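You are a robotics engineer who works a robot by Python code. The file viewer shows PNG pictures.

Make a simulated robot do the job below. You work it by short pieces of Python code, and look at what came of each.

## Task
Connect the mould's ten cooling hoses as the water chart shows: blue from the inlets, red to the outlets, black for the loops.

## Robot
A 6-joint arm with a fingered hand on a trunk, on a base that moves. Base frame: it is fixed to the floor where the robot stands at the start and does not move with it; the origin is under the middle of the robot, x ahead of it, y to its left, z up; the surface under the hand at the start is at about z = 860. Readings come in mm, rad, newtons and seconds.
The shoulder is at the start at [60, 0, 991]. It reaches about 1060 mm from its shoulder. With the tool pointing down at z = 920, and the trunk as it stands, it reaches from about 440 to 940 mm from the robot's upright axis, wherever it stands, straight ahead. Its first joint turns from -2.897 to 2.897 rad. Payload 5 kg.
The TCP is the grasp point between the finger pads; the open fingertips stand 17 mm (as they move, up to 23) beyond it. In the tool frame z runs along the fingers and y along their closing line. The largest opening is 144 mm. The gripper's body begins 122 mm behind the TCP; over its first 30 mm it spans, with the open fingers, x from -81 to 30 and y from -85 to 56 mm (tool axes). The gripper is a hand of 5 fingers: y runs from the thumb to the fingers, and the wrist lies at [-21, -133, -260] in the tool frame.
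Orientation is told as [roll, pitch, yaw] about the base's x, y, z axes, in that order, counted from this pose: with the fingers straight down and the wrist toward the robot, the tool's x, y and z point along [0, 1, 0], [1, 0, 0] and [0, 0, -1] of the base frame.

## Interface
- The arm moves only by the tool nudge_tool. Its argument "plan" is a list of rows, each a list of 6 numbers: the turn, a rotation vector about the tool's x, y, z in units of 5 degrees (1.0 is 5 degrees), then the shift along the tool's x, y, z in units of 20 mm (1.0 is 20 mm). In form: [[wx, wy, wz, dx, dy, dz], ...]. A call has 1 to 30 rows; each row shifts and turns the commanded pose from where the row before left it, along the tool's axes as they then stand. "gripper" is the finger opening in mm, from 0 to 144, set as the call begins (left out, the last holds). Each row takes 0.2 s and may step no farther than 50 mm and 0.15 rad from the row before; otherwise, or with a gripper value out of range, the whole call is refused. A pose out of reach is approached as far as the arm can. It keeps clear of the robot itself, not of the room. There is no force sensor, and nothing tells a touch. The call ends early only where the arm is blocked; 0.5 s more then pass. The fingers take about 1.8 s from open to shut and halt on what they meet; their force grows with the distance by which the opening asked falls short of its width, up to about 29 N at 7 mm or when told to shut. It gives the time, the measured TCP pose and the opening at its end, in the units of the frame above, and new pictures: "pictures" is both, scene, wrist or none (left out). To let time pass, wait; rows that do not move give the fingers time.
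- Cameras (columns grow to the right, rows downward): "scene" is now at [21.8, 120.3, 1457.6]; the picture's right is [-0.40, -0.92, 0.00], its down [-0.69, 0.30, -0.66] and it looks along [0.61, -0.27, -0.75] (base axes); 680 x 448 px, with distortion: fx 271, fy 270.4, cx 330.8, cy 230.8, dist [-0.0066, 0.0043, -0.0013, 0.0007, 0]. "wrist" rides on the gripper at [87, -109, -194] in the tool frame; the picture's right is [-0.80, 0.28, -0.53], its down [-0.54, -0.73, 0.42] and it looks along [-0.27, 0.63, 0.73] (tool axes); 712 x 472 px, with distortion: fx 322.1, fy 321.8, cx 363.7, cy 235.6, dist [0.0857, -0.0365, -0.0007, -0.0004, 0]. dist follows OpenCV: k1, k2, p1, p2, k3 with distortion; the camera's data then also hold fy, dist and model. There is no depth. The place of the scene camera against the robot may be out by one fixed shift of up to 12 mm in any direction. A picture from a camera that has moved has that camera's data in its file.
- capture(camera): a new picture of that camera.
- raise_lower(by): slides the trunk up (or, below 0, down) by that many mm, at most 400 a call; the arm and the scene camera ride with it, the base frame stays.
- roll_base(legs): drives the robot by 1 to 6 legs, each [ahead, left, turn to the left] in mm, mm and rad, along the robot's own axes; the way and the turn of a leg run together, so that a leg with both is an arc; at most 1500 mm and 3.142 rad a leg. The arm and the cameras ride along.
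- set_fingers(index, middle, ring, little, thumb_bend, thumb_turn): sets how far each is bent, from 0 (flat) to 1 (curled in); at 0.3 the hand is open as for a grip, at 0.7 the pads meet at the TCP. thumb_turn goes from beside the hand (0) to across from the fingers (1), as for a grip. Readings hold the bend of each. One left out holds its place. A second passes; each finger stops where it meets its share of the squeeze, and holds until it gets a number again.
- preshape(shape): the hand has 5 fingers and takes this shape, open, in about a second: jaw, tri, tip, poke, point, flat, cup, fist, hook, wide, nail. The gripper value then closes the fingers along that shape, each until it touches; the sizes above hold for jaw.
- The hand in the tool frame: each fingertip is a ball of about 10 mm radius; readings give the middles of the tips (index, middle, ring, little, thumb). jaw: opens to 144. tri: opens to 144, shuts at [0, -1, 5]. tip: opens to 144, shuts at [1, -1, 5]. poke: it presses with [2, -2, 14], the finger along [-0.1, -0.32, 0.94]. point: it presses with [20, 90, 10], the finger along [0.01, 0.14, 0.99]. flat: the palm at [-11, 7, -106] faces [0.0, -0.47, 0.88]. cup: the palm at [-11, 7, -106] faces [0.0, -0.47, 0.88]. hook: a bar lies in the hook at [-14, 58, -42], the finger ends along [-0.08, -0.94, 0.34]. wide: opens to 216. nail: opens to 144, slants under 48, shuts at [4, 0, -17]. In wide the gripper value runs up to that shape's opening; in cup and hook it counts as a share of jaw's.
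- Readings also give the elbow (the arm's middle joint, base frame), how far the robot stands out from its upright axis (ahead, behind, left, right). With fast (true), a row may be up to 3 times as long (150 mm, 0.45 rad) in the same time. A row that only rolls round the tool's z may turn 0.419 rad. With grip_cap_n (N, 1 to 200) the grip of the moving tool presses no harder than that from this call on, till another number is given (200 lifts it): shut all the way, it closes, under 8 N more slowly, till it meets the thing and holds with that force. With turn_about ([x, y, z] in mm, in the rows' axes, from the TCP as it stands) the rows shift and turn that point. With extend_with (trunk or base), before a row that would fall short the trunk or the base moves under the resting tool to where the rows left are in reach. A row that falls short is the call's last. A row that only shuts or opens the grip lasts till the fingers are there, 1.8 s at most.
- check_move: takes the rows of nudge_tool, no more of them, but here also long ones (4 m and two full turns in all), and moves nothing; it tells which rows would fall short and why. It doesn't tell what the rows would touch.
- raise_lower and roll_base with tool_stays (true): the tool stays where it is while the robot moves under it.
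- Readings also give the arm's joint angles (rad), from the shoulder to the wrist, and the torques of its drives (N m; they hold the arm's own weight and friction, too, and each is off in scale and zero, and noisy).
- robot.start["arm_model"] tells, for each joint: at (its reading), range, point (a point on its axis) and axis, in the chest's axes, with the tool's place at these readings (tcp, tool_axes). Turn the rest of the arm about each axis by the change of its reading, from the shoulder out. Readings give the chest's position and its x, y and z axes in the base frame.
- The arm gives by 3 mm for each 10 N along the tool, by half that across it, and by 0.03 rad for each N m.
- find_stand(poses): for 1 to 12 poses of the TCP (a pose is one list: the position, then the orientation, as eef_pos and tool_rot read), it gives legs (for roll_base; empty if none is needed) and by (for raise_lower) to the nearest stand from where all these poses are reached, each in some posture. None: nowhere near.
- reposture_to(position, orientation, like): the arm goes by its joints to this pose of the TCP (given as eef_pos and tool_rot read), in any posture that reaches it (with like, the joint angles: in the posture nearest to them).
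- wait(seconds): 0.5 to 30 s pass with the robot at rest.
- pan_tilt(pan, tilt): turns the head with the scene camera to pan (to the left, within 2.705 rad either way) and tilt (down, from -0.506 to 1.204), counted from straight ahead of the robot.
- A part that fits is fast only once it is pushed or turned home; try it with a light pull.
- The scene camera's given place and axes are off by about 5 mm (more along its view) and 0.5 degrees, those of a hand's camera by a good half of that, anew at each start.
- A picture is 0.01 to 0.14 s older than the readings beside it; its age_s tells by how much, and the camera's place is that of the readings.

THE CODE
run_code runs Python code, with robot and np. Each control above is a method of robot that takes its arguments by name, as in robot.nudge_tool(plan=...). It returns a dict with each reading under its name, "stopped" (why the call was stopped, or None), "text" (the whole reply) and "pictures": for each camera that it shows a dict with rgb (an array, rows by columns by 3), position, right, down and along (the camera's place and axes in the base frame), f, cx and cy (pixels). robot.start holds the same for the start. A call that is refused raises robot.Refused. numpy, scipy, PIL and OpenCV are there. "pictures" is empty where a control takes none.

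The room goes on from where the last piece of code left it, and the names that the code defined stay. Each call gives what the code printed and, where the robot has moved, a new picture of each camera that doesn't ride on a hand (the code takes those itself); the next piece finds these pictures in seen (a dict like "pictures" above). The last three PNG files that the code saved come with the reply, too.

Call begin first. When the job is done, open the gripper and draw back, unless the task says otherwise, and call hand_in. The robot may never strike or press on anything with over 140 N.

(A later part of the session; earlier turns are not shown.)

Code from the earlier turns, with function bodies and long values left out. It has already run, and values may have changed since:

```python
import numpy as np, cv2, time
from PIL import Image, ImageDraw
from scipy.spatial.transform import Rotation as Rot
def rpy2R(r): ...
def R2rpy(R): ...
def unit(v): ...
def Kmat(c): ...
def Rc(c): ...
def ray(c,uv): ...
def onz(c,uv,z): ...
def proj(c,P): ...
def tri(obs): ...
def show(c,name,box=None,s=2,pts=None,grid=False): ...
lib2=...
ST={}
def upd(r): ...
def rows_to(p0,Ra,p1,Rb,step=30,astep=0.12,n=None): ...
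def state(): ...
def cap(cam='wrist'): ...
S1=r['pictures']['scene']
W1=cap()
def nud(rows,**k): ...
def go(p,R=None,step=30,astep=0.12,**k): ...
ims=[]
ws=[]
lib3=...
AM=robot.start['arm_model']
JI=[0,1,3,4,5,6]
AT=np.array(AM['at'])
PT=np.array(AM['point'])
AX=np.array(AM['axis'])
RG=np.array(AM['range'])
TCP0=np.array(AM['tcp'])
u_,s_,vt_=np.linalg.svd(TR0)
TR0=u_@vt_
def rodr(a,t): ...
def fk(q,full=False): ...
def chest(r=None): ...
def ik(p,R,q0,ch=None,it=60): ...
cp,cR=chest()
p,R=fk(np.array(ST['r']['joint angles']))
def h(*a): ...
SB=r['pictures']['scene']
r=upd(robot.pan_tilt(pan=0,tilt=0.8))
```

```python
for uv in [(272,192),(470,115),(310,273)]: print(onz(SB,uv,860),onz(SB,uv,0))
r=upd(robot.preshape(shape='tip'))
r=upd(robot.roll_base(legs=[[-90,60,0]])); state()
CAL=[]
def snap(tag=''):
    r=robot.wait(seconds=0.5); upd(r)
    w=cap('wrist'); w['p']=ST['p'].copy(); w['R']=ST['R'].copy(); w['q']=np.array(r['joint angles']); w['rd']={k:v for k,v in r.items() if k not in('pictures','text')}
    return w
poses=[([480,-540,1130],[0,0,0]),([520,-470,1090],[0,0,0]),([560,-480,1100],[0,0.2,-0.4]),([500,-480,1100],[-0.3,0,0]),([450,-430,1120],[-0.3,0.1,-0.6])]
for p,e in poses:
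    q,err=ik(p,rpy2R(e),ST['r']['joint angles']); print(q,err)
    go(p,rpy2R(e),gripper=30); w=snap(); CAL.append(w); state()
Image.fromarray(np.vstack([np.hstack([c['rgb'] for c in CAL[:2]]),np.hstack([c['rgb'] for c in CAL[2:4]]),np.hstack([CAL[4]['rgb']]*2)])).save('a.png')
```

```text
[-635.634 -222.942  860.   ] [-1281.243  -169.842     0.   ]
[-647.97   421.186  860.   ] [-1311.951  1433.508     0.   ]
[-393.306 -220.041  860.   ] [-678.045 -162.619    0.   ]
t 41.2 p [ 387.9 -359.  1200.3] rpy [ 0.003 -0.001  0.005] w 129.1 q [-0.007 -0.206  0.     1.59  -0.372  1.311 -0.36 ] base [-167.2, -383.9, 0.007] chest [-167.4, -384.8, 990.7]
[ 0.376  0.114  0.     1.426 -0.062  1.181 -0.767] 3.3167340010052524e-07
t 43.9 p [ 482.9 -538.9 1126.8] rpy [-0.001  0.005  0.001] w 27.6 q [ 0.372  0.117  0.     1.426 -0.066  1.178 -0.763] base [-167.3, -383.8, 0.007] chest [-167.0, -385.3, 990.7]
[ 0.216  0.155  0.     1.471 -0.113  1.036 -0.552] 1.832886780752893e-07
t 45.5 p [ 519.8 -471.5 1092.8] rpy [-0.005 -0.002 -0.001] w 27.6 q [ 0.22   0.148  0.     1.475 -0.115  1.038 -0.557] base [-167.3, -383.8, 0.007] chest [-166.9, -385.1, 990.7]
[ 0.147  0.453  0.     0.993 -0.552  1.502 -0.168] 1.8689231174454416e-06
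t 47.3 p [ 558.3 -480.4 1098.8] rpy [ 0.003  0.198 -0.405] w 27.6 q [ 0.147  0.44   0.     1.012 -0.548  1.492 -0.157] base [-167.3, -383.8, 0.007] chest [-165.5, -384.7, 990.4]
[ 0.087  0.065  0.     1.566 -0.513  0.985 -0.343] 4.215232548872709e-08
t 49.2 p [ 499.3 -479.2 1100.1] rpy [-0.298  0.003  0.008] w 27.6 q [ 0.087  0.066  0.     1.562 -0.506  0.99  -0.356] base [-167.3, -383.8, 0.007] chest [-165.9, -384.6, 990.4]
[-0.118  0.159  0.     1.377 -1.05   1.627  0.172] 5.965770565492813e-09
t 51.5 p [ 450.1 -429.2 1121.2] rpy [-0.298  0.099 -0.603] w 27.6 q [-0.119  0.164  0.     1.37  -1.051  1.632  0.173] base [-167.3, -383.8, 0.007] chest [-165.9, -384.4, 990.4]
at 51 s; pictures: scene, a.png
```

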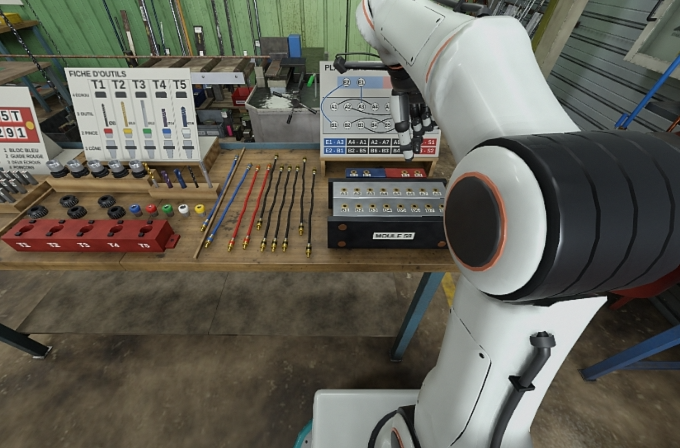

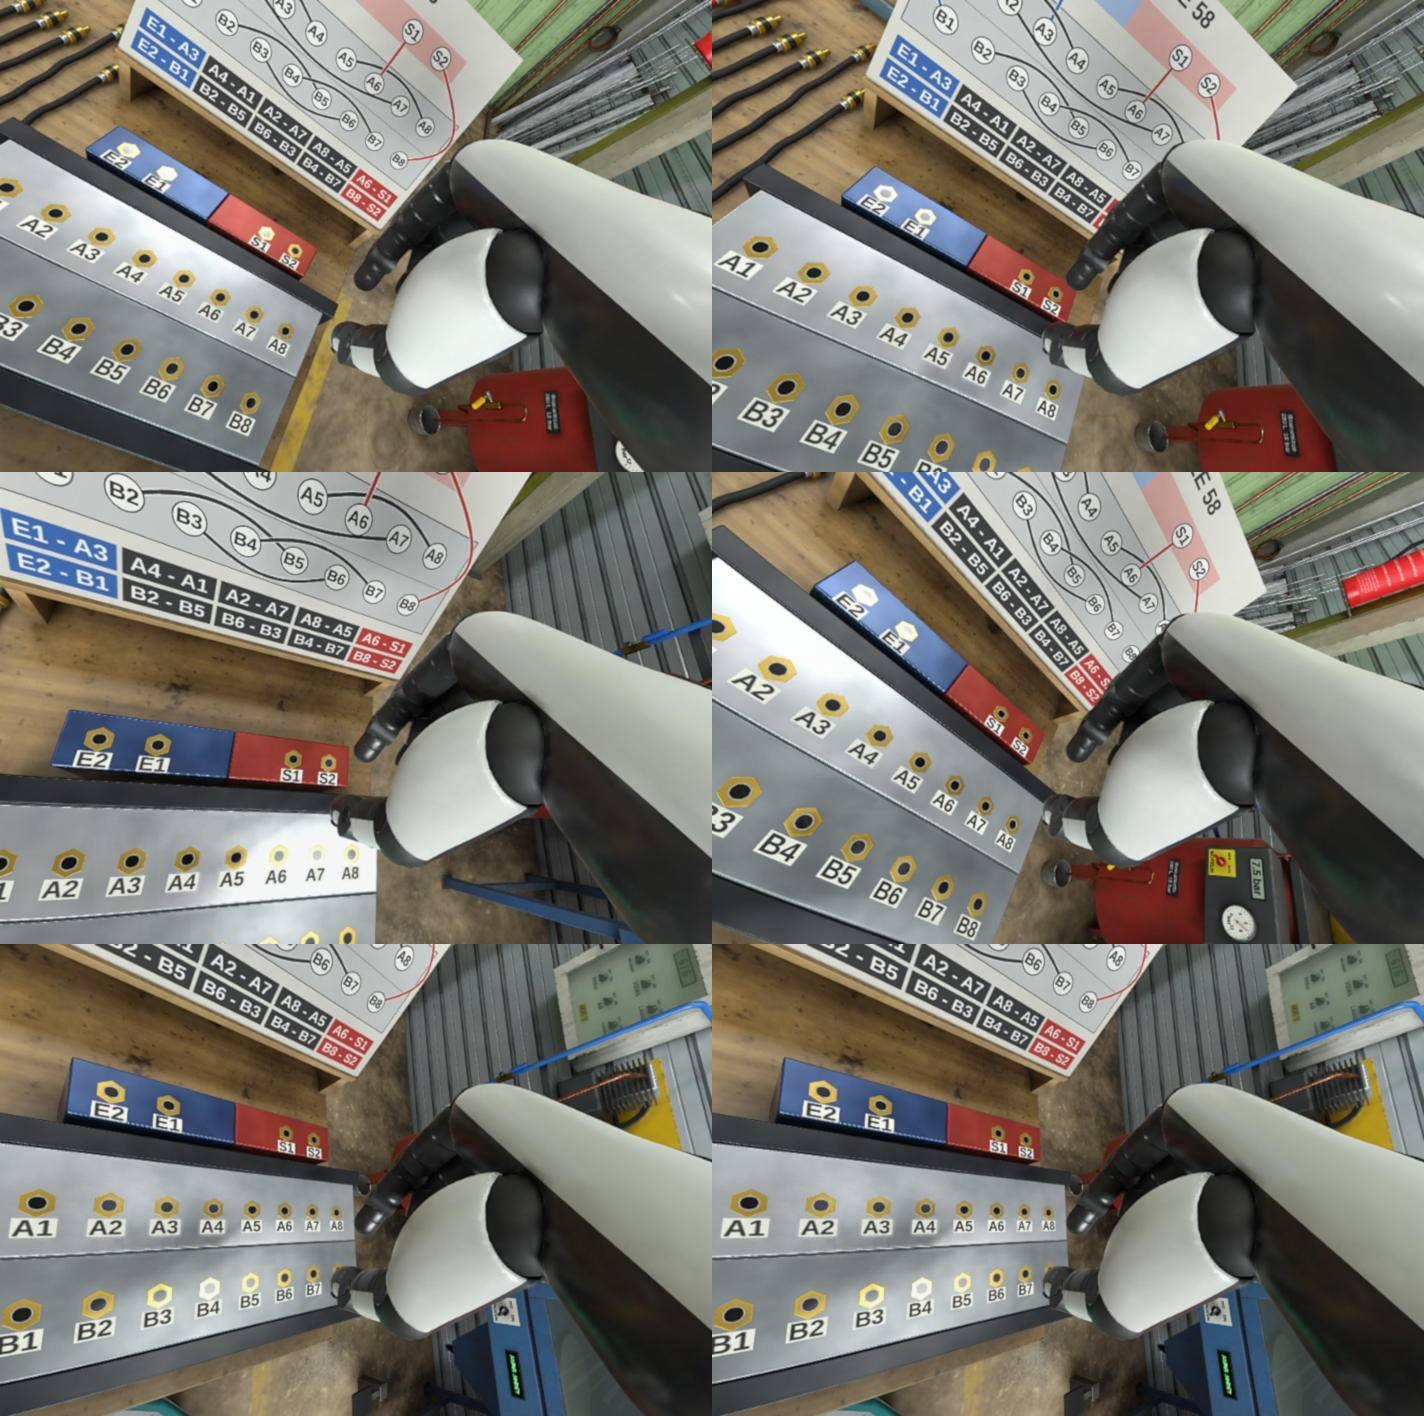

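```python
CMD={'p':None,'R':None}
def go(p,R=None,step=30,astep=0.12,n=None,**k):
    p=np.array(p,float)
    if CMD['p'] is None: CMD['p']=ST['p'].copy(); CMD['R']=ST['R'].copy()
    R=CMD['R'] if R is None else R
    r=nud(rows_to(CMD['p'],CMD['R'],p,R,step,astep,n),**k)
    CMD['p']=p.copy(); CMD['R']=R.copy()
    e=ST['p']-p; er=Rot.from_matrix(ST['R']@R.T).as_rotvec()
    if r.get('stopped') or np.linalg.norm(e)>10: 
        print('!! off',e,er); CMD['p']=None
    ST['e']=e; ST['er']=er
    return r
poses=[([430,-400,1080],[-0.6,0,0]),([430,-400,1100],[-0.6,0,-0.6]),([440,-450,1100],[-0.5,0.0,0.5]),([520,-480,1100],[0,0.3,0.6]),([480,-470,1150],[0.2,0.3,-0.3]),([470,-430,1100],[0.0,0.2,-1.0]),([480,-540,1130],[0,0,0])]
for p,e in poses:
    q,err=ik(p,rpy2R(e),ST['r']['joint angles'])
    if err>1e-3: print('skip',q); continue
    go(p,rpy2R(e)); w=snap(); CAL.append(w); 
    cp,cR=chest(); pf,Rf=fk(w['q']); print(q,ST['e'],ST['er'],'fk',cR@pf+cp-ST['p'],Rot.from_matrix(cR@Rf@ST['R'].T).as_rotvec(), 'cam',ST['R'].T@(w['position']-ST['p']))
cs=[c['rgb'] for c in CAL[5:]]+[CAL[-1]['rgb']]*2
Image.fromarray(np.vstack([np.hstack(cs[:2]),np.hstack(cs[2:4]),np.hstack(cs[4:6])])).save('a.png')
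```

```text
[-0.27  -0.087  0.     1.849 -1.122  1.124  0.106] [ 0.6 -0.9 -0.6] [-0.003 -0.001 -0.   ] fk [-0.247  0.299  0.356] [ 0.001 -0.001  0.001] cam [  86.368 -109.954 -193.496]
[-0.317  0.215  0.     1.453 -1.423  1.815  0.222] [ 1.2 -0.9  0.1] [0.001 0.002 0.004] fk [0.285 0.472 0.178] [-0.001 -0.    -0.   ] cam [  88.292 -108.606 -193.74 ]
[ 0.102 -0.203  0.     1.883 -0.165  0.775 -0.988] [ 0.1 -0.9  0.9] [-0.004 -0.002  0.006] fk [ 0.69  -0.872 -0.448] [-0.002 -0.004 -0.001] cam [  87.106 -108.872 -190.6  ]
[ 0.238  0.547  0.     0.835 -0.33   1.845 -1.398] [-0.5 -0.8 -1. ] [-0.001 -0.002  0.002] fk [-0.042  0.589  2.266] [ 0.001  0.    -0.   ] cam [  86.403 -108.17  -195.367]
[ 0.269  0.276  0.     1.126 -0.347  1.652 -0.37 ] [ 0.6 -1.5  0.5] [-0.003 -0.004 -0.001] fk [-0.91  -0.081  0.556] [-0.002  0.001 -0.002] cam [  88.485 -108.114 -193.61 ]
[-0.014  0.194  0.     1.35  -0.874  1.634  0.564] [ 1.  -1.8  0. ] [-0.006 -0.006 -0.002] fk [-1.115 -0.082  1.523] [0.002 0.002 0.001] cam [  86.934 -107.28  -195.965]
[ 0.377  0.109  0.     1.433 -0.059  1.177 -0.768] [ 2.1 -0.8 -0.7] [-0.003  0.    -0.001] fk [-1.556  0.268  1.391] [ 0.001 -0.     0.001] cam [  85.891 -108.76  -194.359]
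at 68 s; pictures: scene, a.png
```

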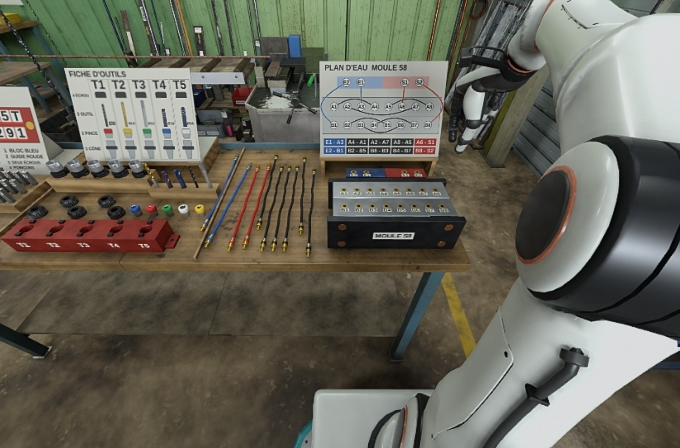

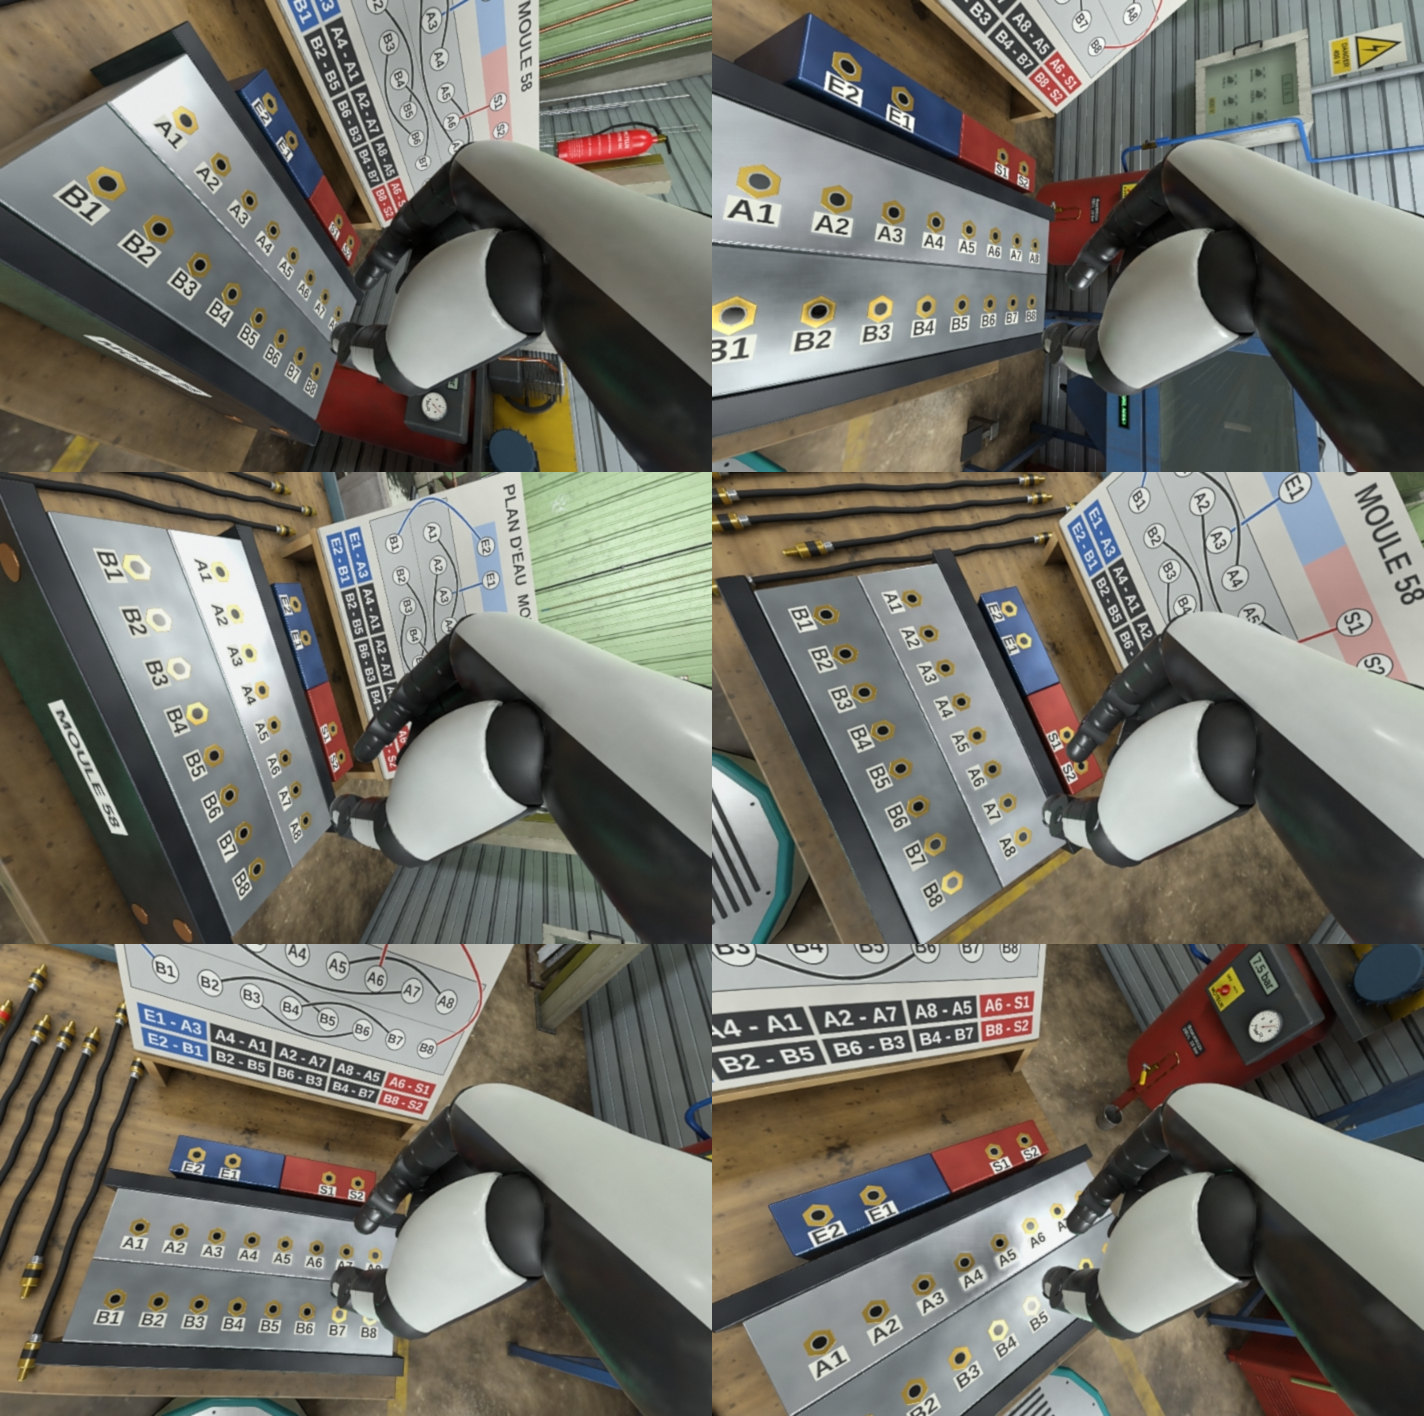

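```python
from scipy.optimize import least_squares
from scipy import ndimage as ndi
PORT={}
for i in range(8):
    PORT['A%d'%(i+1)]=np.array([496,-268-38*i,980.]); PORT['B%d'%(i+1)]=np.array([425,-268-38*i,980.])
PORT.update(E2=np.array([589,-299,975.]),E1=np.array([589,-337,975.]),S1=np.array([589,-463,975.]),S2=np.array([589,-501,975.]))
def rect(c,P,half=20,res=0.4):
    g=np.arange(-half,half+1e-6,res); X,Y=np.meshgrid(g,g,indexing='ij')
    pts=np.c_[P[0]+X.ravel(),P[1]+Y.ravel(),np.full(X.size,P[2])]
    uv=proj(c,pts).reshape(len(g),len(g),2).astype(np.float32)
    return cv2.remap(c['rgb'],uv[...,0],uv[...,1],cv2.INTER_CUBIC),g
def findhole(c,P,half=22,res=0.4,sr=9):
    uv=proj(c,P); H,W=c['rgb'].shape[:2]
    if not(12<uv[0]<W-12 and 12<uv[1]<H-12): return None,0
    im,g=rect(c,P,half,res); f=im.astype(np.float32)
    yel=(f[...,0]+f[...,1])/2-f[...,2]
    t=np.arange(-7.6,7.61,res); X,Y=np.meshgrid(t,t); rr=np.hypot(X,Y)
    T=ndi.gaussian_filter((rr>4.6).astype(np.float32),1.5); m=(rr<7.6).astype(np.float32)
    sc=cv2.matchTemplate(np.ascontiguousarray(yel+0.6*f[...,0]),T,cv2.TM_CCOEFF_NORMED,mask=m)
    sc=np.nan_to_num(sc,nan=0,posinf=0,neginf=0)
    gg=g[len(t)//2:len(t)//2+sc.shape[0]]; X,Y=np.meshgrid(gg,gg,indexing='ij'); sc2=np.where(np.hypot(X,Y)<sr,sc,-1)
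    i,j=np.unravel_index(sc2.argmax(),sc.shape)
    di=(sc[i-1,j]-sc[i+1,j])/(2*(sc[i-1,j]-2*sc[i,j]+sc[i+1,j])-1e-9); dj=(sc[i,j-1]-sc[i,j+1])/(2*(sc[i,j-1]-2*sc[i,j]+sc[i,j+1])-1e-9)
    Q=P+np.array([gg[i]+np.clip(di,-1,1)*res,gg[j]+np.clip(dj,-1,1)*res,0])
    return proj(c,Q),sc[i,j]
OBS=[]
for k,c in enumerate(CAL):
    for n,P in PORT.items():
        uv,s=findhole(c,P,half=24,sr=13)
        if uv is not None and s>0.9: OBS.append((k,n,uv))
print(len(OBS))
def corr(c,x):
    R=Rc(c); d=dict(c); d['position']=c['position']+R@x[:3]; R2=R@Rot.from_rotvec(x[3:6]).as_matrix()
    d['right'],d['down'],d['along']=R2.T; return d
names=list(PORT)
def res(x):
    cs=[corr(c,x[:6]*[1,1,1,.001,.001,.001]) for c in CAL]; Ps=x[6:].reshape(-1,3)
    return np.concatenate([proj(cs[k],Ps[names.index(n)])-uv for k,n,uv in OBS])
x0=np.r_[np.zeros(6),np.array([PORT[n] for n in names]).ravel()]
s=least_squares(res,x0,loss='soft_l1',f_scale=0.5)
print(s.x[:6]); e=res(s.x).reshape(-1,2); print(np.median(np.abs(e)),np.percentile(np.abs(e),95))
for n,P in zip(names,s.x[6:].reshape(-1,3)): print(n,P,sum(o[1]==n for o in OBS))
for k in range(len(CAL)): 
    m=[i for i,o in enumerate(OBS) if o[0]==k]; print(k,len(m),e[m].mean(0),e[m].std(0))
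```

```text
202
[ 1.462 -0.547  0.551 -7.618 -6.142  7.08 ]
0.36808367957073074 1.4754693361582552
A1 [ 496.131 -268.929  971.262] 8
B1 [ 423.962 -268.643  971.427] 6
A2 [ 496.028 -307.336  970.7  ] 12
B2 [ 423.615 -307.005  971.17 ] 7
A3 [ 495.879 -345.61   970.562] 12
B3 [ 423.538 -345.234  970.788] 11
A4 [ 495.733 -383.884  970.408] 12
B4 [ 423.378 -383.569  970.489] 11
A5 [ 495.62  -422.169  970.177] 12
B5 [ 423.266 -421.825  970.243] 11
A6 [ 495.549 -460.482  969.918] 12
B6 [ 423.187 -460.095  969.955] 10
A7 [ 495.636 -498.688  969.635] 11
B7 [ 423.115 -498.469  969.669] 8
A8 [ 495.385 -536.956  969.524] 9
B8 [ 422.909 -536.733  969.549] 6
E2 [ 588.662 -302.69   970.435] 11
E1 [ 588.363 -342.871  970.485] 10
S1 [ 588.084 -463.724  969.961] 12
S2 [ 588.203 -504.326  969.491] 11
0 16 [-0.012 -0.448] [0.113 0.132]
1 16 [0.206 0.325] [0.22 0.25]
2 10 [-0.787 -1.416] [0.267 0.376]
3 16 [0.138 0.141] [0.082 0.103]
4 19 [ 0.44  -0.917] [0.202 0.284]
5 19 [-0.148 -1.232] [0.082 0.391]
6 18 [0.186 1.222] [0.176 0.406]
7 20 [ 0.016 -0.642] [0.347 0.545]
8 19 [0.12  0.732] [0.074 0.179]
9 18 [0.279 0.142] [0.189 0.141]
10 15 [-0.569  0.176] [0.188 0.214]
11 16 [-1.18   1.201] [0.333 0.122]
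at 68 s; pictures: none, as the robot has not moved
```

```python
def portmodel(g):
    x0,y0,z0,th,pitch,dr,mx,e2,e1,s1,s2,dzm=g
    u=np.array([np.sin(th),-np.cos(th),0]); v=np.array([np.cos(th),np.sin(th),0]); o=np.array([x0,y0,z0]); D={}
    for i in range(8): D['A%d'%(i+1)]=o+u*pitch*i; D['B%d'%(i+1)]=o+u*pitch*i-v*dr
    for n,t in zip(['E2','E1','S1','S2'],[e2,e1,s1,s2]): D[n]=o+u*t+v*mx+[0,0,dzm]
    return D
def wcorr(c,dp,dr,about):
    d=dict(c); Rm=Rot.from_rotvec(dr).as_matrix(); d['position']=about+Rm@(c['position']-about)+dp
    d['right'],d['down'],d['along']=(Rm@Rc(c)).T; return d
sc6=np.array([1,1,1,.001,.001,.001]); N=len(CAL)
def res2(x,ret=False):
    D=portmodel(x[6:18]); out=[];cs=[]
    for k,c in enumerate(CAL):
        y=x[18+6*k:24+6*k]; cc=wcorr(corr(c,x[:6]*sc6),y[:3],y[3:]*.001,c['position']); cs.append(cc)
        ob=[o for o in OBS if o[0]==k]
        out.append(((proj(cc,np.array([D[o[1]] for o in ob]))-np.array([o[2] for o in ob]))/0.15).ravel())
    if ret: return cs,np.concatenate(out)*0.15
    return np.concatenate(out+[(x[18:].reshape(-1,6)/[.7,.7,.7,2,2,2]).ravel(),x[:6]/[3,3,3,6,6,6]])
x0=np.r_[s.x[:6],496,-269,970,0,38.3,72.4,92.5,33.7,74,195,235,0,np.zeros(6*N)]
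s2=least_squares(res2,x0,loss='soft_l1',x_scale=np.r_[np.ones(9),.001,np.ones(8+6*N)])
print(s2.x[:6],s2.x[6:18]); print(s2.x[18:].reshape(-1,6)); cs,e=res2(s2.x,True); print(np.median(abs(e)),np.percentile(abs(e),95))
cov=np.linalg.inv(s2.jac.T@s2.jac); print(np.sqrt(np.diag(cov))[:18])
# camera in tool frame, by reading and by FK
for src in ['read','fk']:
    T=[]
    for c,cc in zip(CAL,cs):
        if src=='read': p,R=c['p'],c['R']
        else:
            cp,cR=chest(c['rd']); p,R=fk(c['q']); p=cR@p+cp; R=cR@R
        T.append(np.r_[R.T@(cc['position']-p),Rot.from_matrix(R.T@Rc(cc)).as_rotvec()*1000])
    T=np.array(T); print(src,T.mean(0),T.std(0))
PORT=portmodel(s2.x[6:18]); HE=s2.x[:6]*sc6
go([480,-300,1150],rpy2R([0,0,0]));go([420,-150,1100],rpy2R([0,0,0]))
print(ik([400,-130,930],rpy2R([-0.3,0,0]),ST['r']['joint angles']))
w=snap(); state(); show(w,'a.png'); Wa=corr(w,HE)
```

```text
[ 0.101  0.541  1.306 -2.375 -3.109  2.338] [ 495.76  -269.924  970.34     0.002   38.123   72.244   92.352   33.095   73.206  193.575  233.744    0.044]
[[ 0.223  0.194  0.361  0.489 -0.569  0.687]
 [-0.008 -0.272 -0.593 -0.163  0.499  0.181]
 [ 0.595  0.855 -0.963  1.344 -1.239 -0.051]
 [-0.021  0.076  0.417 -0.435 -0.316 -0.136]
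 [ 1.018 -0.293  0.061 -0.441  0.009  0.412]
 [ 0.447  0.381  0.056 -0.179 -1.23   0.187]
 [-0.499 -0.626  0.465  0.638 -0.236 -0.663]
 [-0.971  0.163  0.972 -1.144 -1.646  1.136]
 [-0.007 -0.75   0.006 -1.616  0.162 -0.268]
 [-0.269 -0.333  0.158  0.137  0.791 -0.67 ]
 [ 0.096  0.271 -1.066  0.764 -0.406 -0.187]
 [-0.597  0.27  -0.341  0.404  1.441  0.352]]
0.03492635074182715 0.13061613262609906
[0.79  0.772 1.774 1.872 0.963 1.705 0.761 1.066 1.024 0.002 0.187 0.357 0.46  0.169 0.363 0.955 1.154 0.118]
read [  86.189 -107.909 -192.83  -607.58   797.851 2486.916] [0.899 0.915 0.845 2.861 2.088 0.65 ]
fk [  86.016 -107.377 -192.309 -607.103  797.925 2486.764] [0.66  0.875 0.545 1.264 1.039 0.853]
(array([-0.688,  0.177,  0.   ,  1.852, -1.087,  1.057,  0.755]), np.float64(6.336351308168007e-08))
t 73.1 p [ 418.9 -150.6 1097.3] rpy [-0.003 -0.001 -0.002] w 27.7 q [-0.492 -0.012  0.     1.649 -0.667  1.115  0.325] base [-167.3, -383.8, 0.007] chest [-167.2, -384.2, 990.1]
at 73 s; pictures: scene, a.png
```

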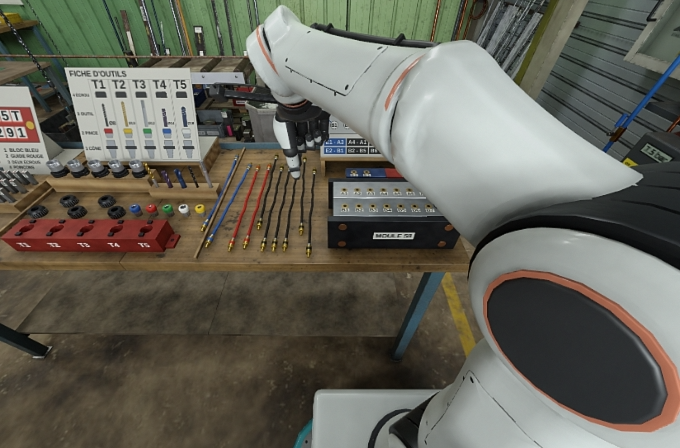

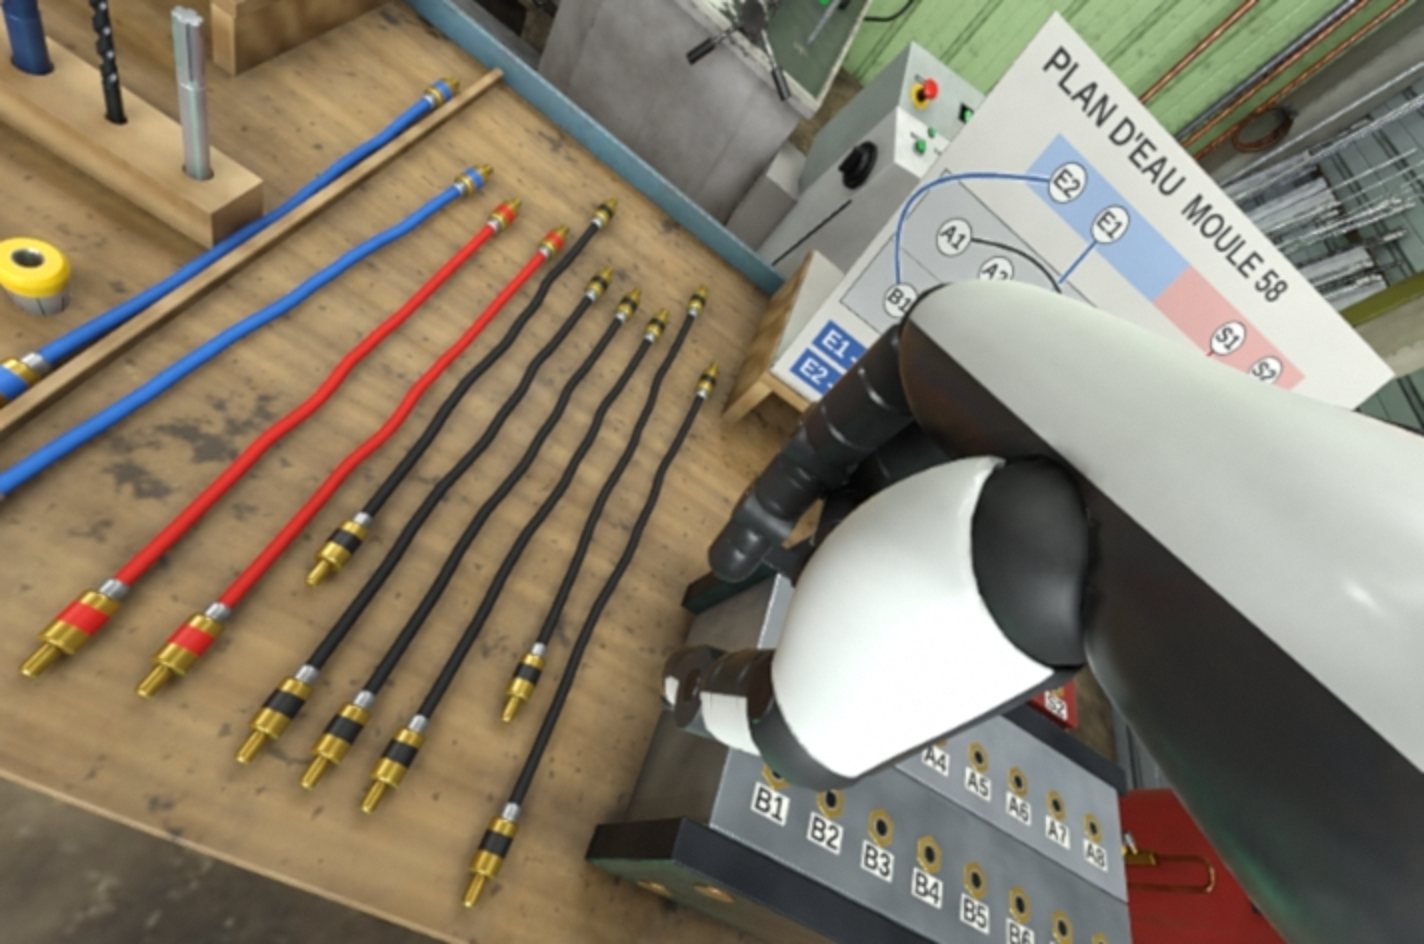

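```python
r=upd(robot.roll_base(legs=[[0,150,0]])); CMD['p']=None; state()
go([420,-130,1000],rpy2R([-0.3,0,0]))
go([400,-130,940],rpy2R([-0.5,0,0])); Wb=corr(snap(),HE); state()
go([400,-130,940],rpy2R([-0.5,0,-0.6])); Wc=corr(snap(),HE); state()
show(Wb,'a.png',(0,100,400,472),3,grid=20); show(Wc,'b.png',(0,100,400,472),3,grid=20)
```

```text
t 74.8 p [ 418.3   -2.9 1096.9] rpy [-0.003 -0.001  0.   ] w 27.7 q [-0.492 -0.012  0.     1.649 -0.667  1.117  0.325] base [-165.0, -237.2, 0.007] chest [-167.7, -238.3, 990.3]
t 77.9 p [ 399.9 -129.3  940.4] rpy [-0.5   -0.002  0.001] w 27.7 q [-0.513  0.038  0.     2.035 -1.227  1.038  0.632] base [-165.0, -237.2, 0.007] chest [-167.8, -238.4, 990.4]
t 79.8 p [ 401.2 -129.4  940.1] rpy [-0.499  0.004 -0.598] w 27.7 q [-0.527  0.304  0.     1.703 -1.29   1.62   0.75 ] base [-165.0, -237.2, 0.007] chest [-167.5, -238.2, 990.4]
at 80 s; pictures: scene, a.png, b.png
```

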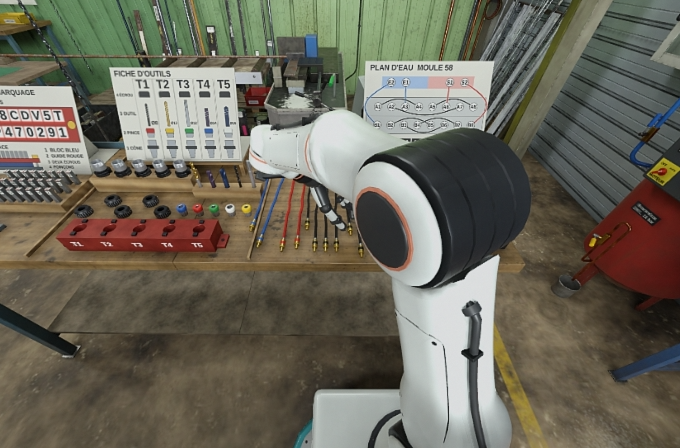

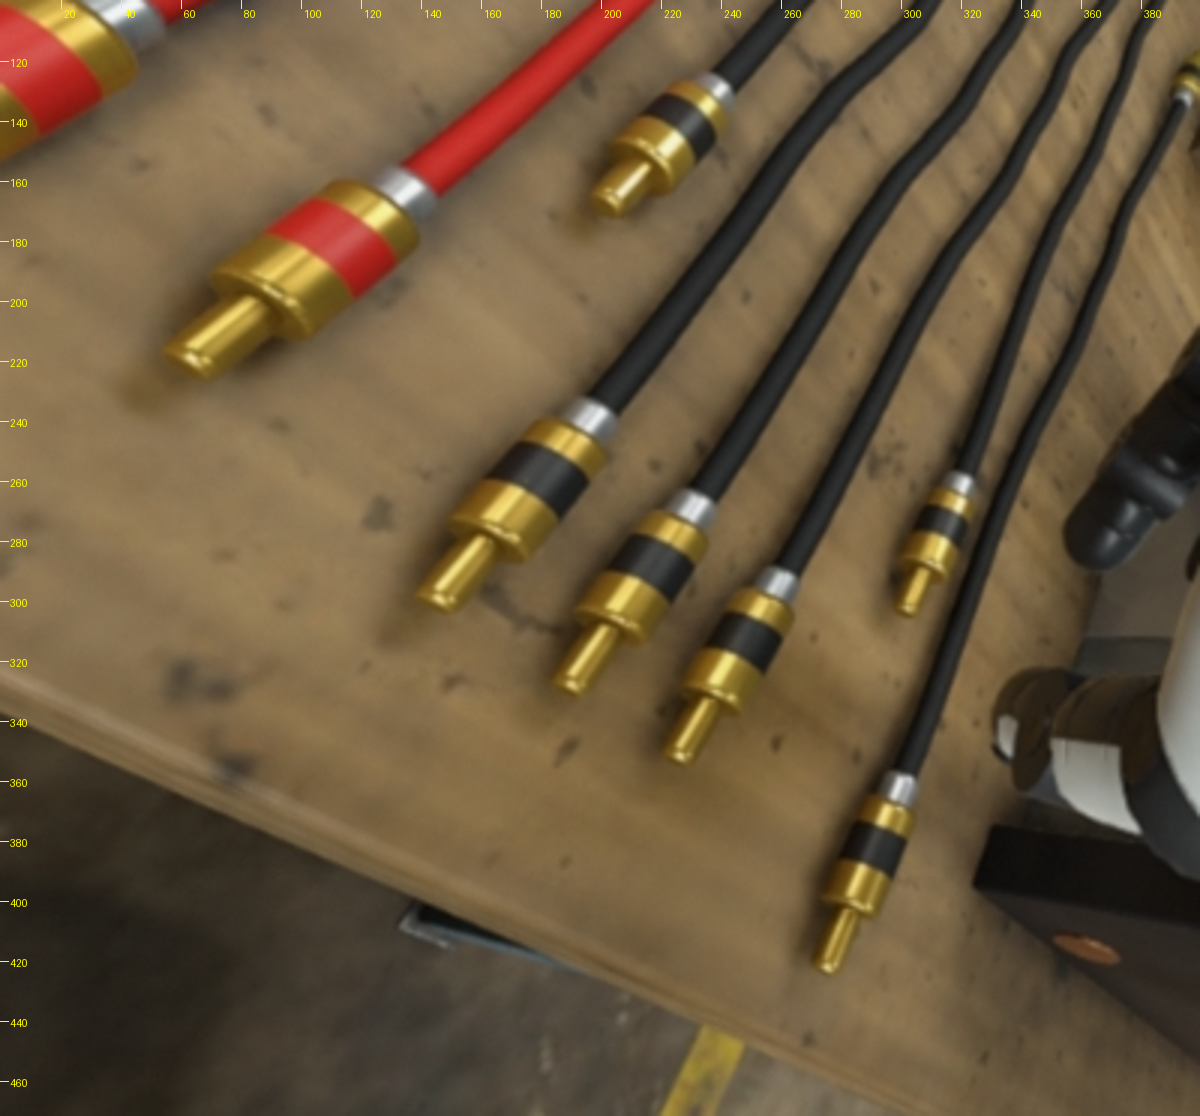

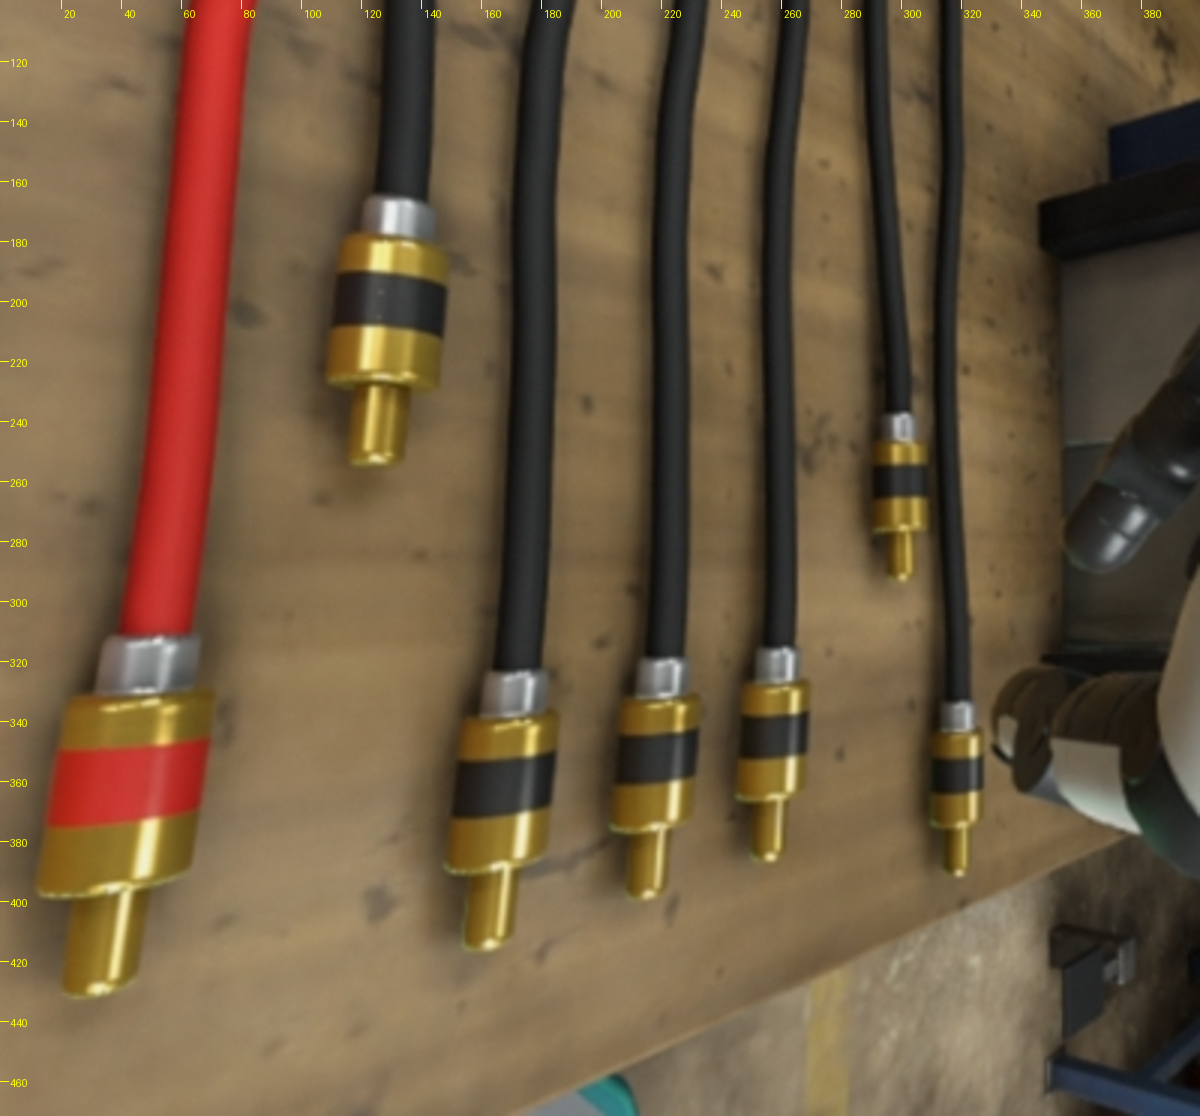

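```python
def px(X,Y,box=(0,100),s=3): return np.array([X/s+box[0]-0.5,Y/s+box[1]-0.5])
for n,a,b,c in [('red2 tip',(190,362),(98,989),(146,690)),('k1 tip',(608,203),(376,462),(314,580)),('k2 tip',(438,601),(487,944),(243,758)),('k3 tip',(571,687),(645,894),(309,783)),('k4 tip',(679,757),(766,858),(368,808)),('k5 tip',(908,610),(900,576),(507,717)),('k6 tip',(826,968),(956,873),(469,902))]:
    print(n,tri([(Wb,px(*a)),(Wc,px(*b)),(Wa,h(*c))]))
for n,a,b in [('knot',(378,512),(378,902)),('knot2',(746,297),(586,404)),('k3',(655,466),(604,643))]:
    print(n,tri([(Wb,px(*a)),(Wc,px(*b))]))
# rectified top view
def ortho(c,x0,x1,y0,y1,z,res=0.25):
    xs=np.arange(x1,x0,-res); ys=np.arange(y1,y0,-res); X,Y=np.meshgrid(xs,ys,indexing='ij')
    P=np.c_[X.ravel(),Y.ravel(),np.full(X.size,z)]
    uv=proj(c,P).reshape(X.shape+(2,)).astype(np.float32)
    Q=(P-c['position'])@Rc(c); bad=((Q[:,2]<=1)|(np.hypot(Q[:,0],Q[:,1])>1.6*Q[:,2])).reshape(X.shape); uv[bad]=-10
    return cv2.remap(c['rgb'],uv[...,0],uv[...,1],cv2.INTER_CUBIC)
def orthoshow(c,name,x0,x1,y0,y1,z,res=0.25,g=10):
    im=Image.fromarray(ortho(c,x0,x1,y0,y1,z,res)); d=ImageDraw.Draw(im)
    for x in range(int(np.ceil(x0/g))*g,int(x1),g):
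        Y=(x1-x)/res; d.line([0,Y,8,Y],fill=(255,255,0)); d.text((10,Y-5),str(x),fill=(255,255,0))
    for y in range(int(np.ceil(y0/g))*g,int(y1),g):
        X=(y1-y)/res; d.line([X,0,X,8],fill=(255,255,0)); d.text((X-8,10),str(y),fill=(255,255,0))
    if name: im.save(name)
    return im
orthoshow(Wc,'a.png',340,430,-110,40,867,0.125)
```

```text
red2 tip (array([355.545,  12.905, 870.987]), [array([ 3.3, -1.5]), array([-0.4, -2. ]), array([-2.,  2.])])
k1 tip (array([431.779, -12.319, 869.445]), [array([ 1.5, -0.4]), array([-0.5, -2.5]), array([-1.2,  1.7])])
k2 tip (array([345.977, -39.298, 870.433]), [array([ 1.5, -1.2]), array([-0.1, -1. ]), array([-1.1,  1.4])])
k3 tip (array([346.257, -70.882, 869.492]), [array([ 1.1, -1.3]), array([ 0.3, -1.5]), array([-1.4,  1.6])])
k4 tip (array([ 346.057, -101.671,  869.653]), [array([ 0.6, -0.8]), array([ 0.4, -1.3]), array([-1.1,  1.3])])
k5 tip (array([ 411.125, -143.898,  869.799]), [array([ 0.2, -1.1]), array([ 0.3, -0.7]), array([-0.5,  1.3])])
k6 tip (array([ 325.956, -170.716,  869.956]), [array([ 0.5, -1.3]), array([ 0.1, -0.5]), array([-0.7,  1.4])])
knot (array([354.838, -24.736, 860.896]), [array([1.3, 0.3]), array([-1.4,  0.5])])
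knot2 (array([448.112, -53.112, 860.906]), [array([0.4, 0.1]), array([-0.5,  0.1])])
k3 (array([396.45 , -61.334, 860.919]), [array([0.9, 0.3]), array([-1.1,  0.3])])
at 80 s; pictures: a.png
```

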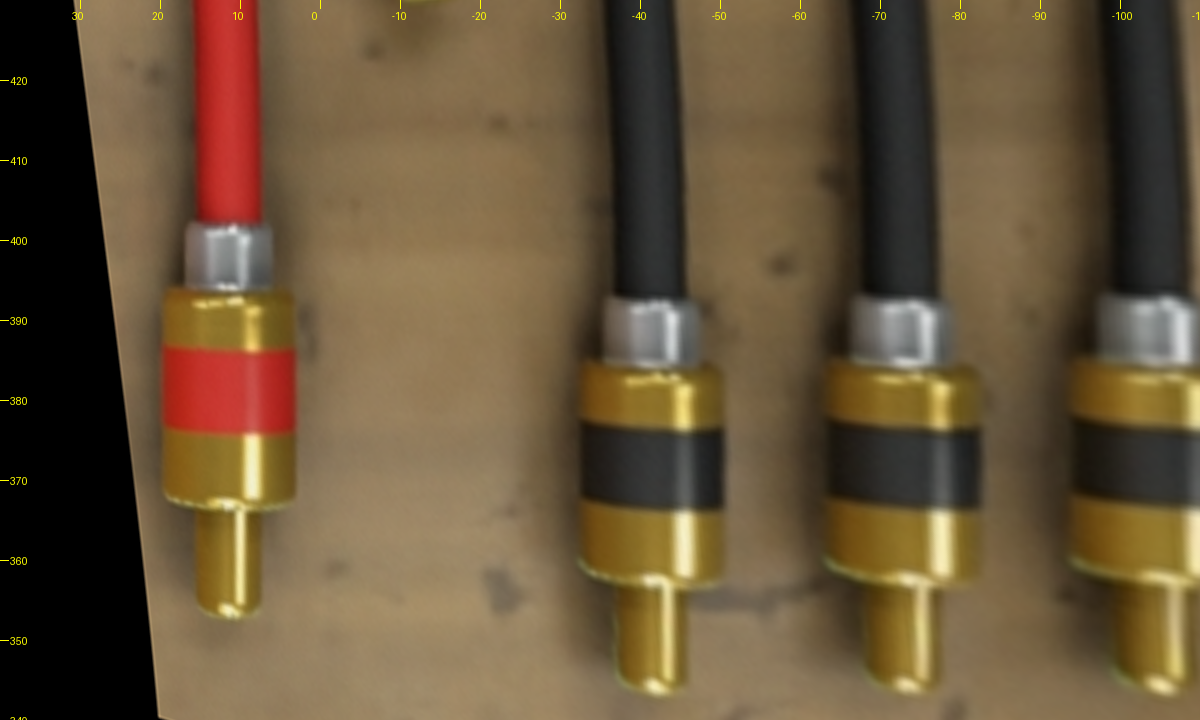

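```python
def Rgrip(d,a,side):
    """d: plug tip direction (world); a: angle of d from tool x toward tool z; side: world hint for the direction of the fingers (perp. to d)"""
    d=unit(d); s=np.array(side,float); s=unit(s-d*(s@d))
    x=np.cos(a)*d-np.sin(a)*s; z=np.sin(a)*d+np.cos(a)*s
    return np.c_[x,np.cross(z,x),z]
def hd(deg): return np.array([np.cos(np.radians(deg)),np.sin(np.radians(deg)),0])
DOWN=np.array([0,0,-1.])
go([400,-130,1100],rpy2R([0,0,0])); q0=np.array(ST['r']['joint angles'])
def ikpath(p,R,q0,ch=None):
    cp,cR=ch or chest(); p0,Ra=fk(q0); p0=cR@p0+cp; Ra=cR@Ra
    rv=Rot.from_matrix(Ra.T@R).as_rotvec(); q=q0; worst=0
    for t in np.linspace(0,1,16)[1:]:
        q,e=ik(p0+(np.array(p)-p0)*t,Ra@Rot.from_rotvec(rv*t).as_matrix(),q,ch,it=25); worst=max(worst,e)
    return q,round(worst,4)
a=np.radians(25)
print('pick near',ikpath([355,-170,870],Rgrip([-1,0,0],a,DOWN),q0))
print('pick far',ikpath([750,-170,870],Rgrip([1,0,0],a,DOWN),q0))
for n in ['E2','A1','B8']:
  for hdg in [-135,-90,-45,0,45,90]:
    print(n,hdg,ikpath(PORT[n]+[0,0,18],Rgrip(DOWN,np.radians(35),hd(hdg)),q0))
```

```text
pick near (array([ 0.117,  0.562,  0.   ,  1.534, -0.008,  1.888, -2.307]), np.float64(0.0))
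pick far (array([-0.263,  1.21 ,  0.   ,  0.412, -1.243,  1.635,  1.599]), np.float64(0.0))
E2 -135 (array([-0.22 ,  1.26 ,  0.   ,  0.184, -1.991,  2.377, -0.476]), np.float64(0.0701))
E2 -90 (array([-0.23 ,  0.454,  0.   ,  1.548, -1.577,  1.11 ,  0.309]), np.float64(0.0))
E2 -45 (array([ 0.042,  0.145,  0.   ,  1.972, -2.862,  0.081,  1.862]), np.float64(0.2097))
E2 0 (array([ 0.384,  0.328,  0.   ,  1.724,  0.981,  1.152, -3.002]), np.float64(0.3469))
E2 45 (array([ 0.431,  0.873,  0.   ,  0.826,  0.163,  2.337, -3.002]), np.float64(0.9199))
E2 90 (array([ 0.229,  1.996,  0.   ,  0.035, -2.862,  2.862, -3.002]), np.float64(3.2678))
A1 -135 (array([-0.297,  0.775,  0.   ,  1.038, -1.784,  2.185,  0.011]), np.float64(0.0))
A1 -90 (array([-0.338,  0.246,  0.   ,  1.842, -1.627,  1.193,  0.414]), np.float64(0.0))
A1 -45 (array([-0.036, -0.102,  0.   ,  2.251, -2.535,  0.145,  1.333]), np.float64(0.0))
A1 0 (array([ 0.39 ,  0.072,  0.   ,  2.05 ,  1.03 ,  1.137, -3.002]), np.float64(0.4269))
A1 45 (array([ 0.441,  0.523,  0.   ,  1.388,  0.232,  2.161, -3.002]), np.float64(0.997))
A1 90 (array([ 0.23 ,  2.059,  0.   ,  0.035, -2.862,  2.862, -3.002]), np.float64(3.3347))
B8 -135 (array([ 0.114,  0.466,  0.   ,  1.531, -1.621,  1.581,  0.289]), np.float64(0.0))
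B8 -90 (array([ 0.248,  0.015,  0.   ,  2.126, -1.752,  0.596,  0.575]), np.float64(0.0))
B8 -45 (array([ 0.707, -0.047,  0.   ,  2.192,  1.392,  0.668, -3.002]), np.float64(0.2488))
B8 0 (array([ 0.913,  0.339,  0.   ,  1.686,  0.581,  1.721, -3.002]), np.float64(0.7198))
B8 45 (array([ 0.823,  0.803,  0.   ,  0.879, -0.489,  2.862, -3.002]), np.float64(1.6295))
B8 90 (array([ 0.567,  1.78 ,  0.   ,  0.335, -2.862,  2.862, -2.95 ]), np.float64(3.0391))
at 82 s; pictures: scene
```

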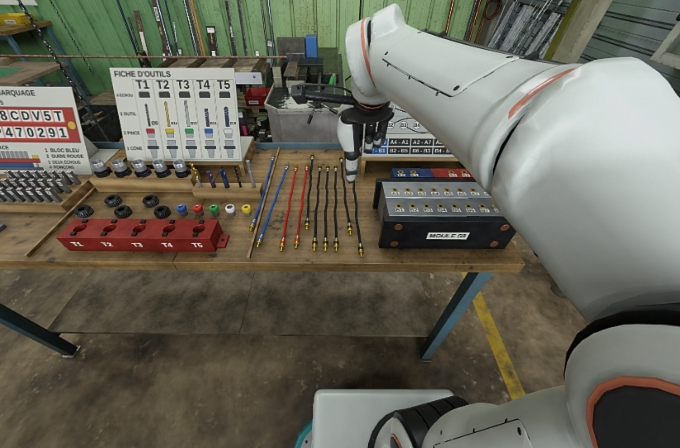

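```python
def look(P):
    r=ST['r']; b=r['robot x, y, heading']; cp=np.array(r['chest position'])
    o=cp+np.array([-80,150,470.]); v=np.array(P)-o
    r=upd(robot.pan_tilt(pan=float(np.arctan2(v[1],v[0])-b[2]),tilt=float(np.clip(np.arctan2(-v[2],np.hypot(v[0],v[1])),-0.5,1.2)))); return r['pictures']['scene']
def toolview(c,p,R,axes,name,lim,res=0.35):
    # project picture on a tool plane through TCP
    (a0,a1,b0,b1)=lim; A=np.arange(a0,a1,res);B=np.arange(b0,b1,res);X,Y=np.meshgrid(A,B)
    P=p+X.ravel()[:,None]*R[:,axes[0]]+Y.ravel()[:,None]*R[:,axes[1]]
    uv=proj(c,P).reshape(X.shape+(2,)).astype(np.float32); im=Image.fromarray(cv2.remap(c['rgb'],uv[...,0],uv[...,1],cv2.INTER_CUBIC)); d=ImageDraw.Draw(im)
    for x in range(int(np.ceil(a0/20))*20,a1,20):
        for y in range(int(np.ceil(b0/20))*20,b1,20): d.ellipse([(x-a0)/res-1,(y-b0)/res-1,(x-a0)/res+1,(y-b0)/res+1],fill=(255,0,255))
        d.text(((x-a0)/res-6,0),str(x),fill=(255,255,0))
    for y in range(int(np.ceil(b0/20))*20,b1,20): d.text((0,(y-b0)/res-5),str(y),fill=(255,255,0))
    if name: im.save(name)
    print('cam in tool',R.T@(c['position']-p)); return im
P=np.array([330,-330,1230.]); cam=np.array([-140,-110,1460.]); v=unit(P-cam)
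z=unit(DOWN-v*(DOWN@v)); R1=np.c_[np.cross(v,z),v,z]; R2=np.c_[-v,np.cross(z,-v),z]
q0=np.array(ST['r']['joint angles']); q,e=ikpath(P,R1,q0); print(q,e); print(ikpath(P,R2,q))
go([400,-250,1200]); go(P,R1,gripper=20); c1=look(P+[0,0,60]); toolview(c1,ST['p'],ST['R'],(0,2),'a.png',(-130,150,-280,40)); print(ST['r']['fingertips'],ST['r']['grip_width'])
go(P,R2); c2=cap('scene'); toolview(c2,ST['p'],ST['R'],(1,2),'b.png',(-190,110,-280,40))
```

```text
[ 0.254  0.049  0.     1.165 -0.763  2.105 -0.54 ] 0.0
(array([ 0.021,  0.548,  0.   ,  0.335, -2.862,  2.862, -3.002]), np.float64(2.33))
cam in tool [  -6.847 -576.44   -58.669]
[[0.2, 20.1, 5.9], [-13.0, -5.0, -67.2], [-35.8, -10.2, -78.8], [-52.1, -12.5, -88.8], [0.5, -20.7, 3.6]] 18.5
cam in tool [ 564.615 -109.7    -63.553]
at 90 s; pictures: scene, a.png, b.png
```

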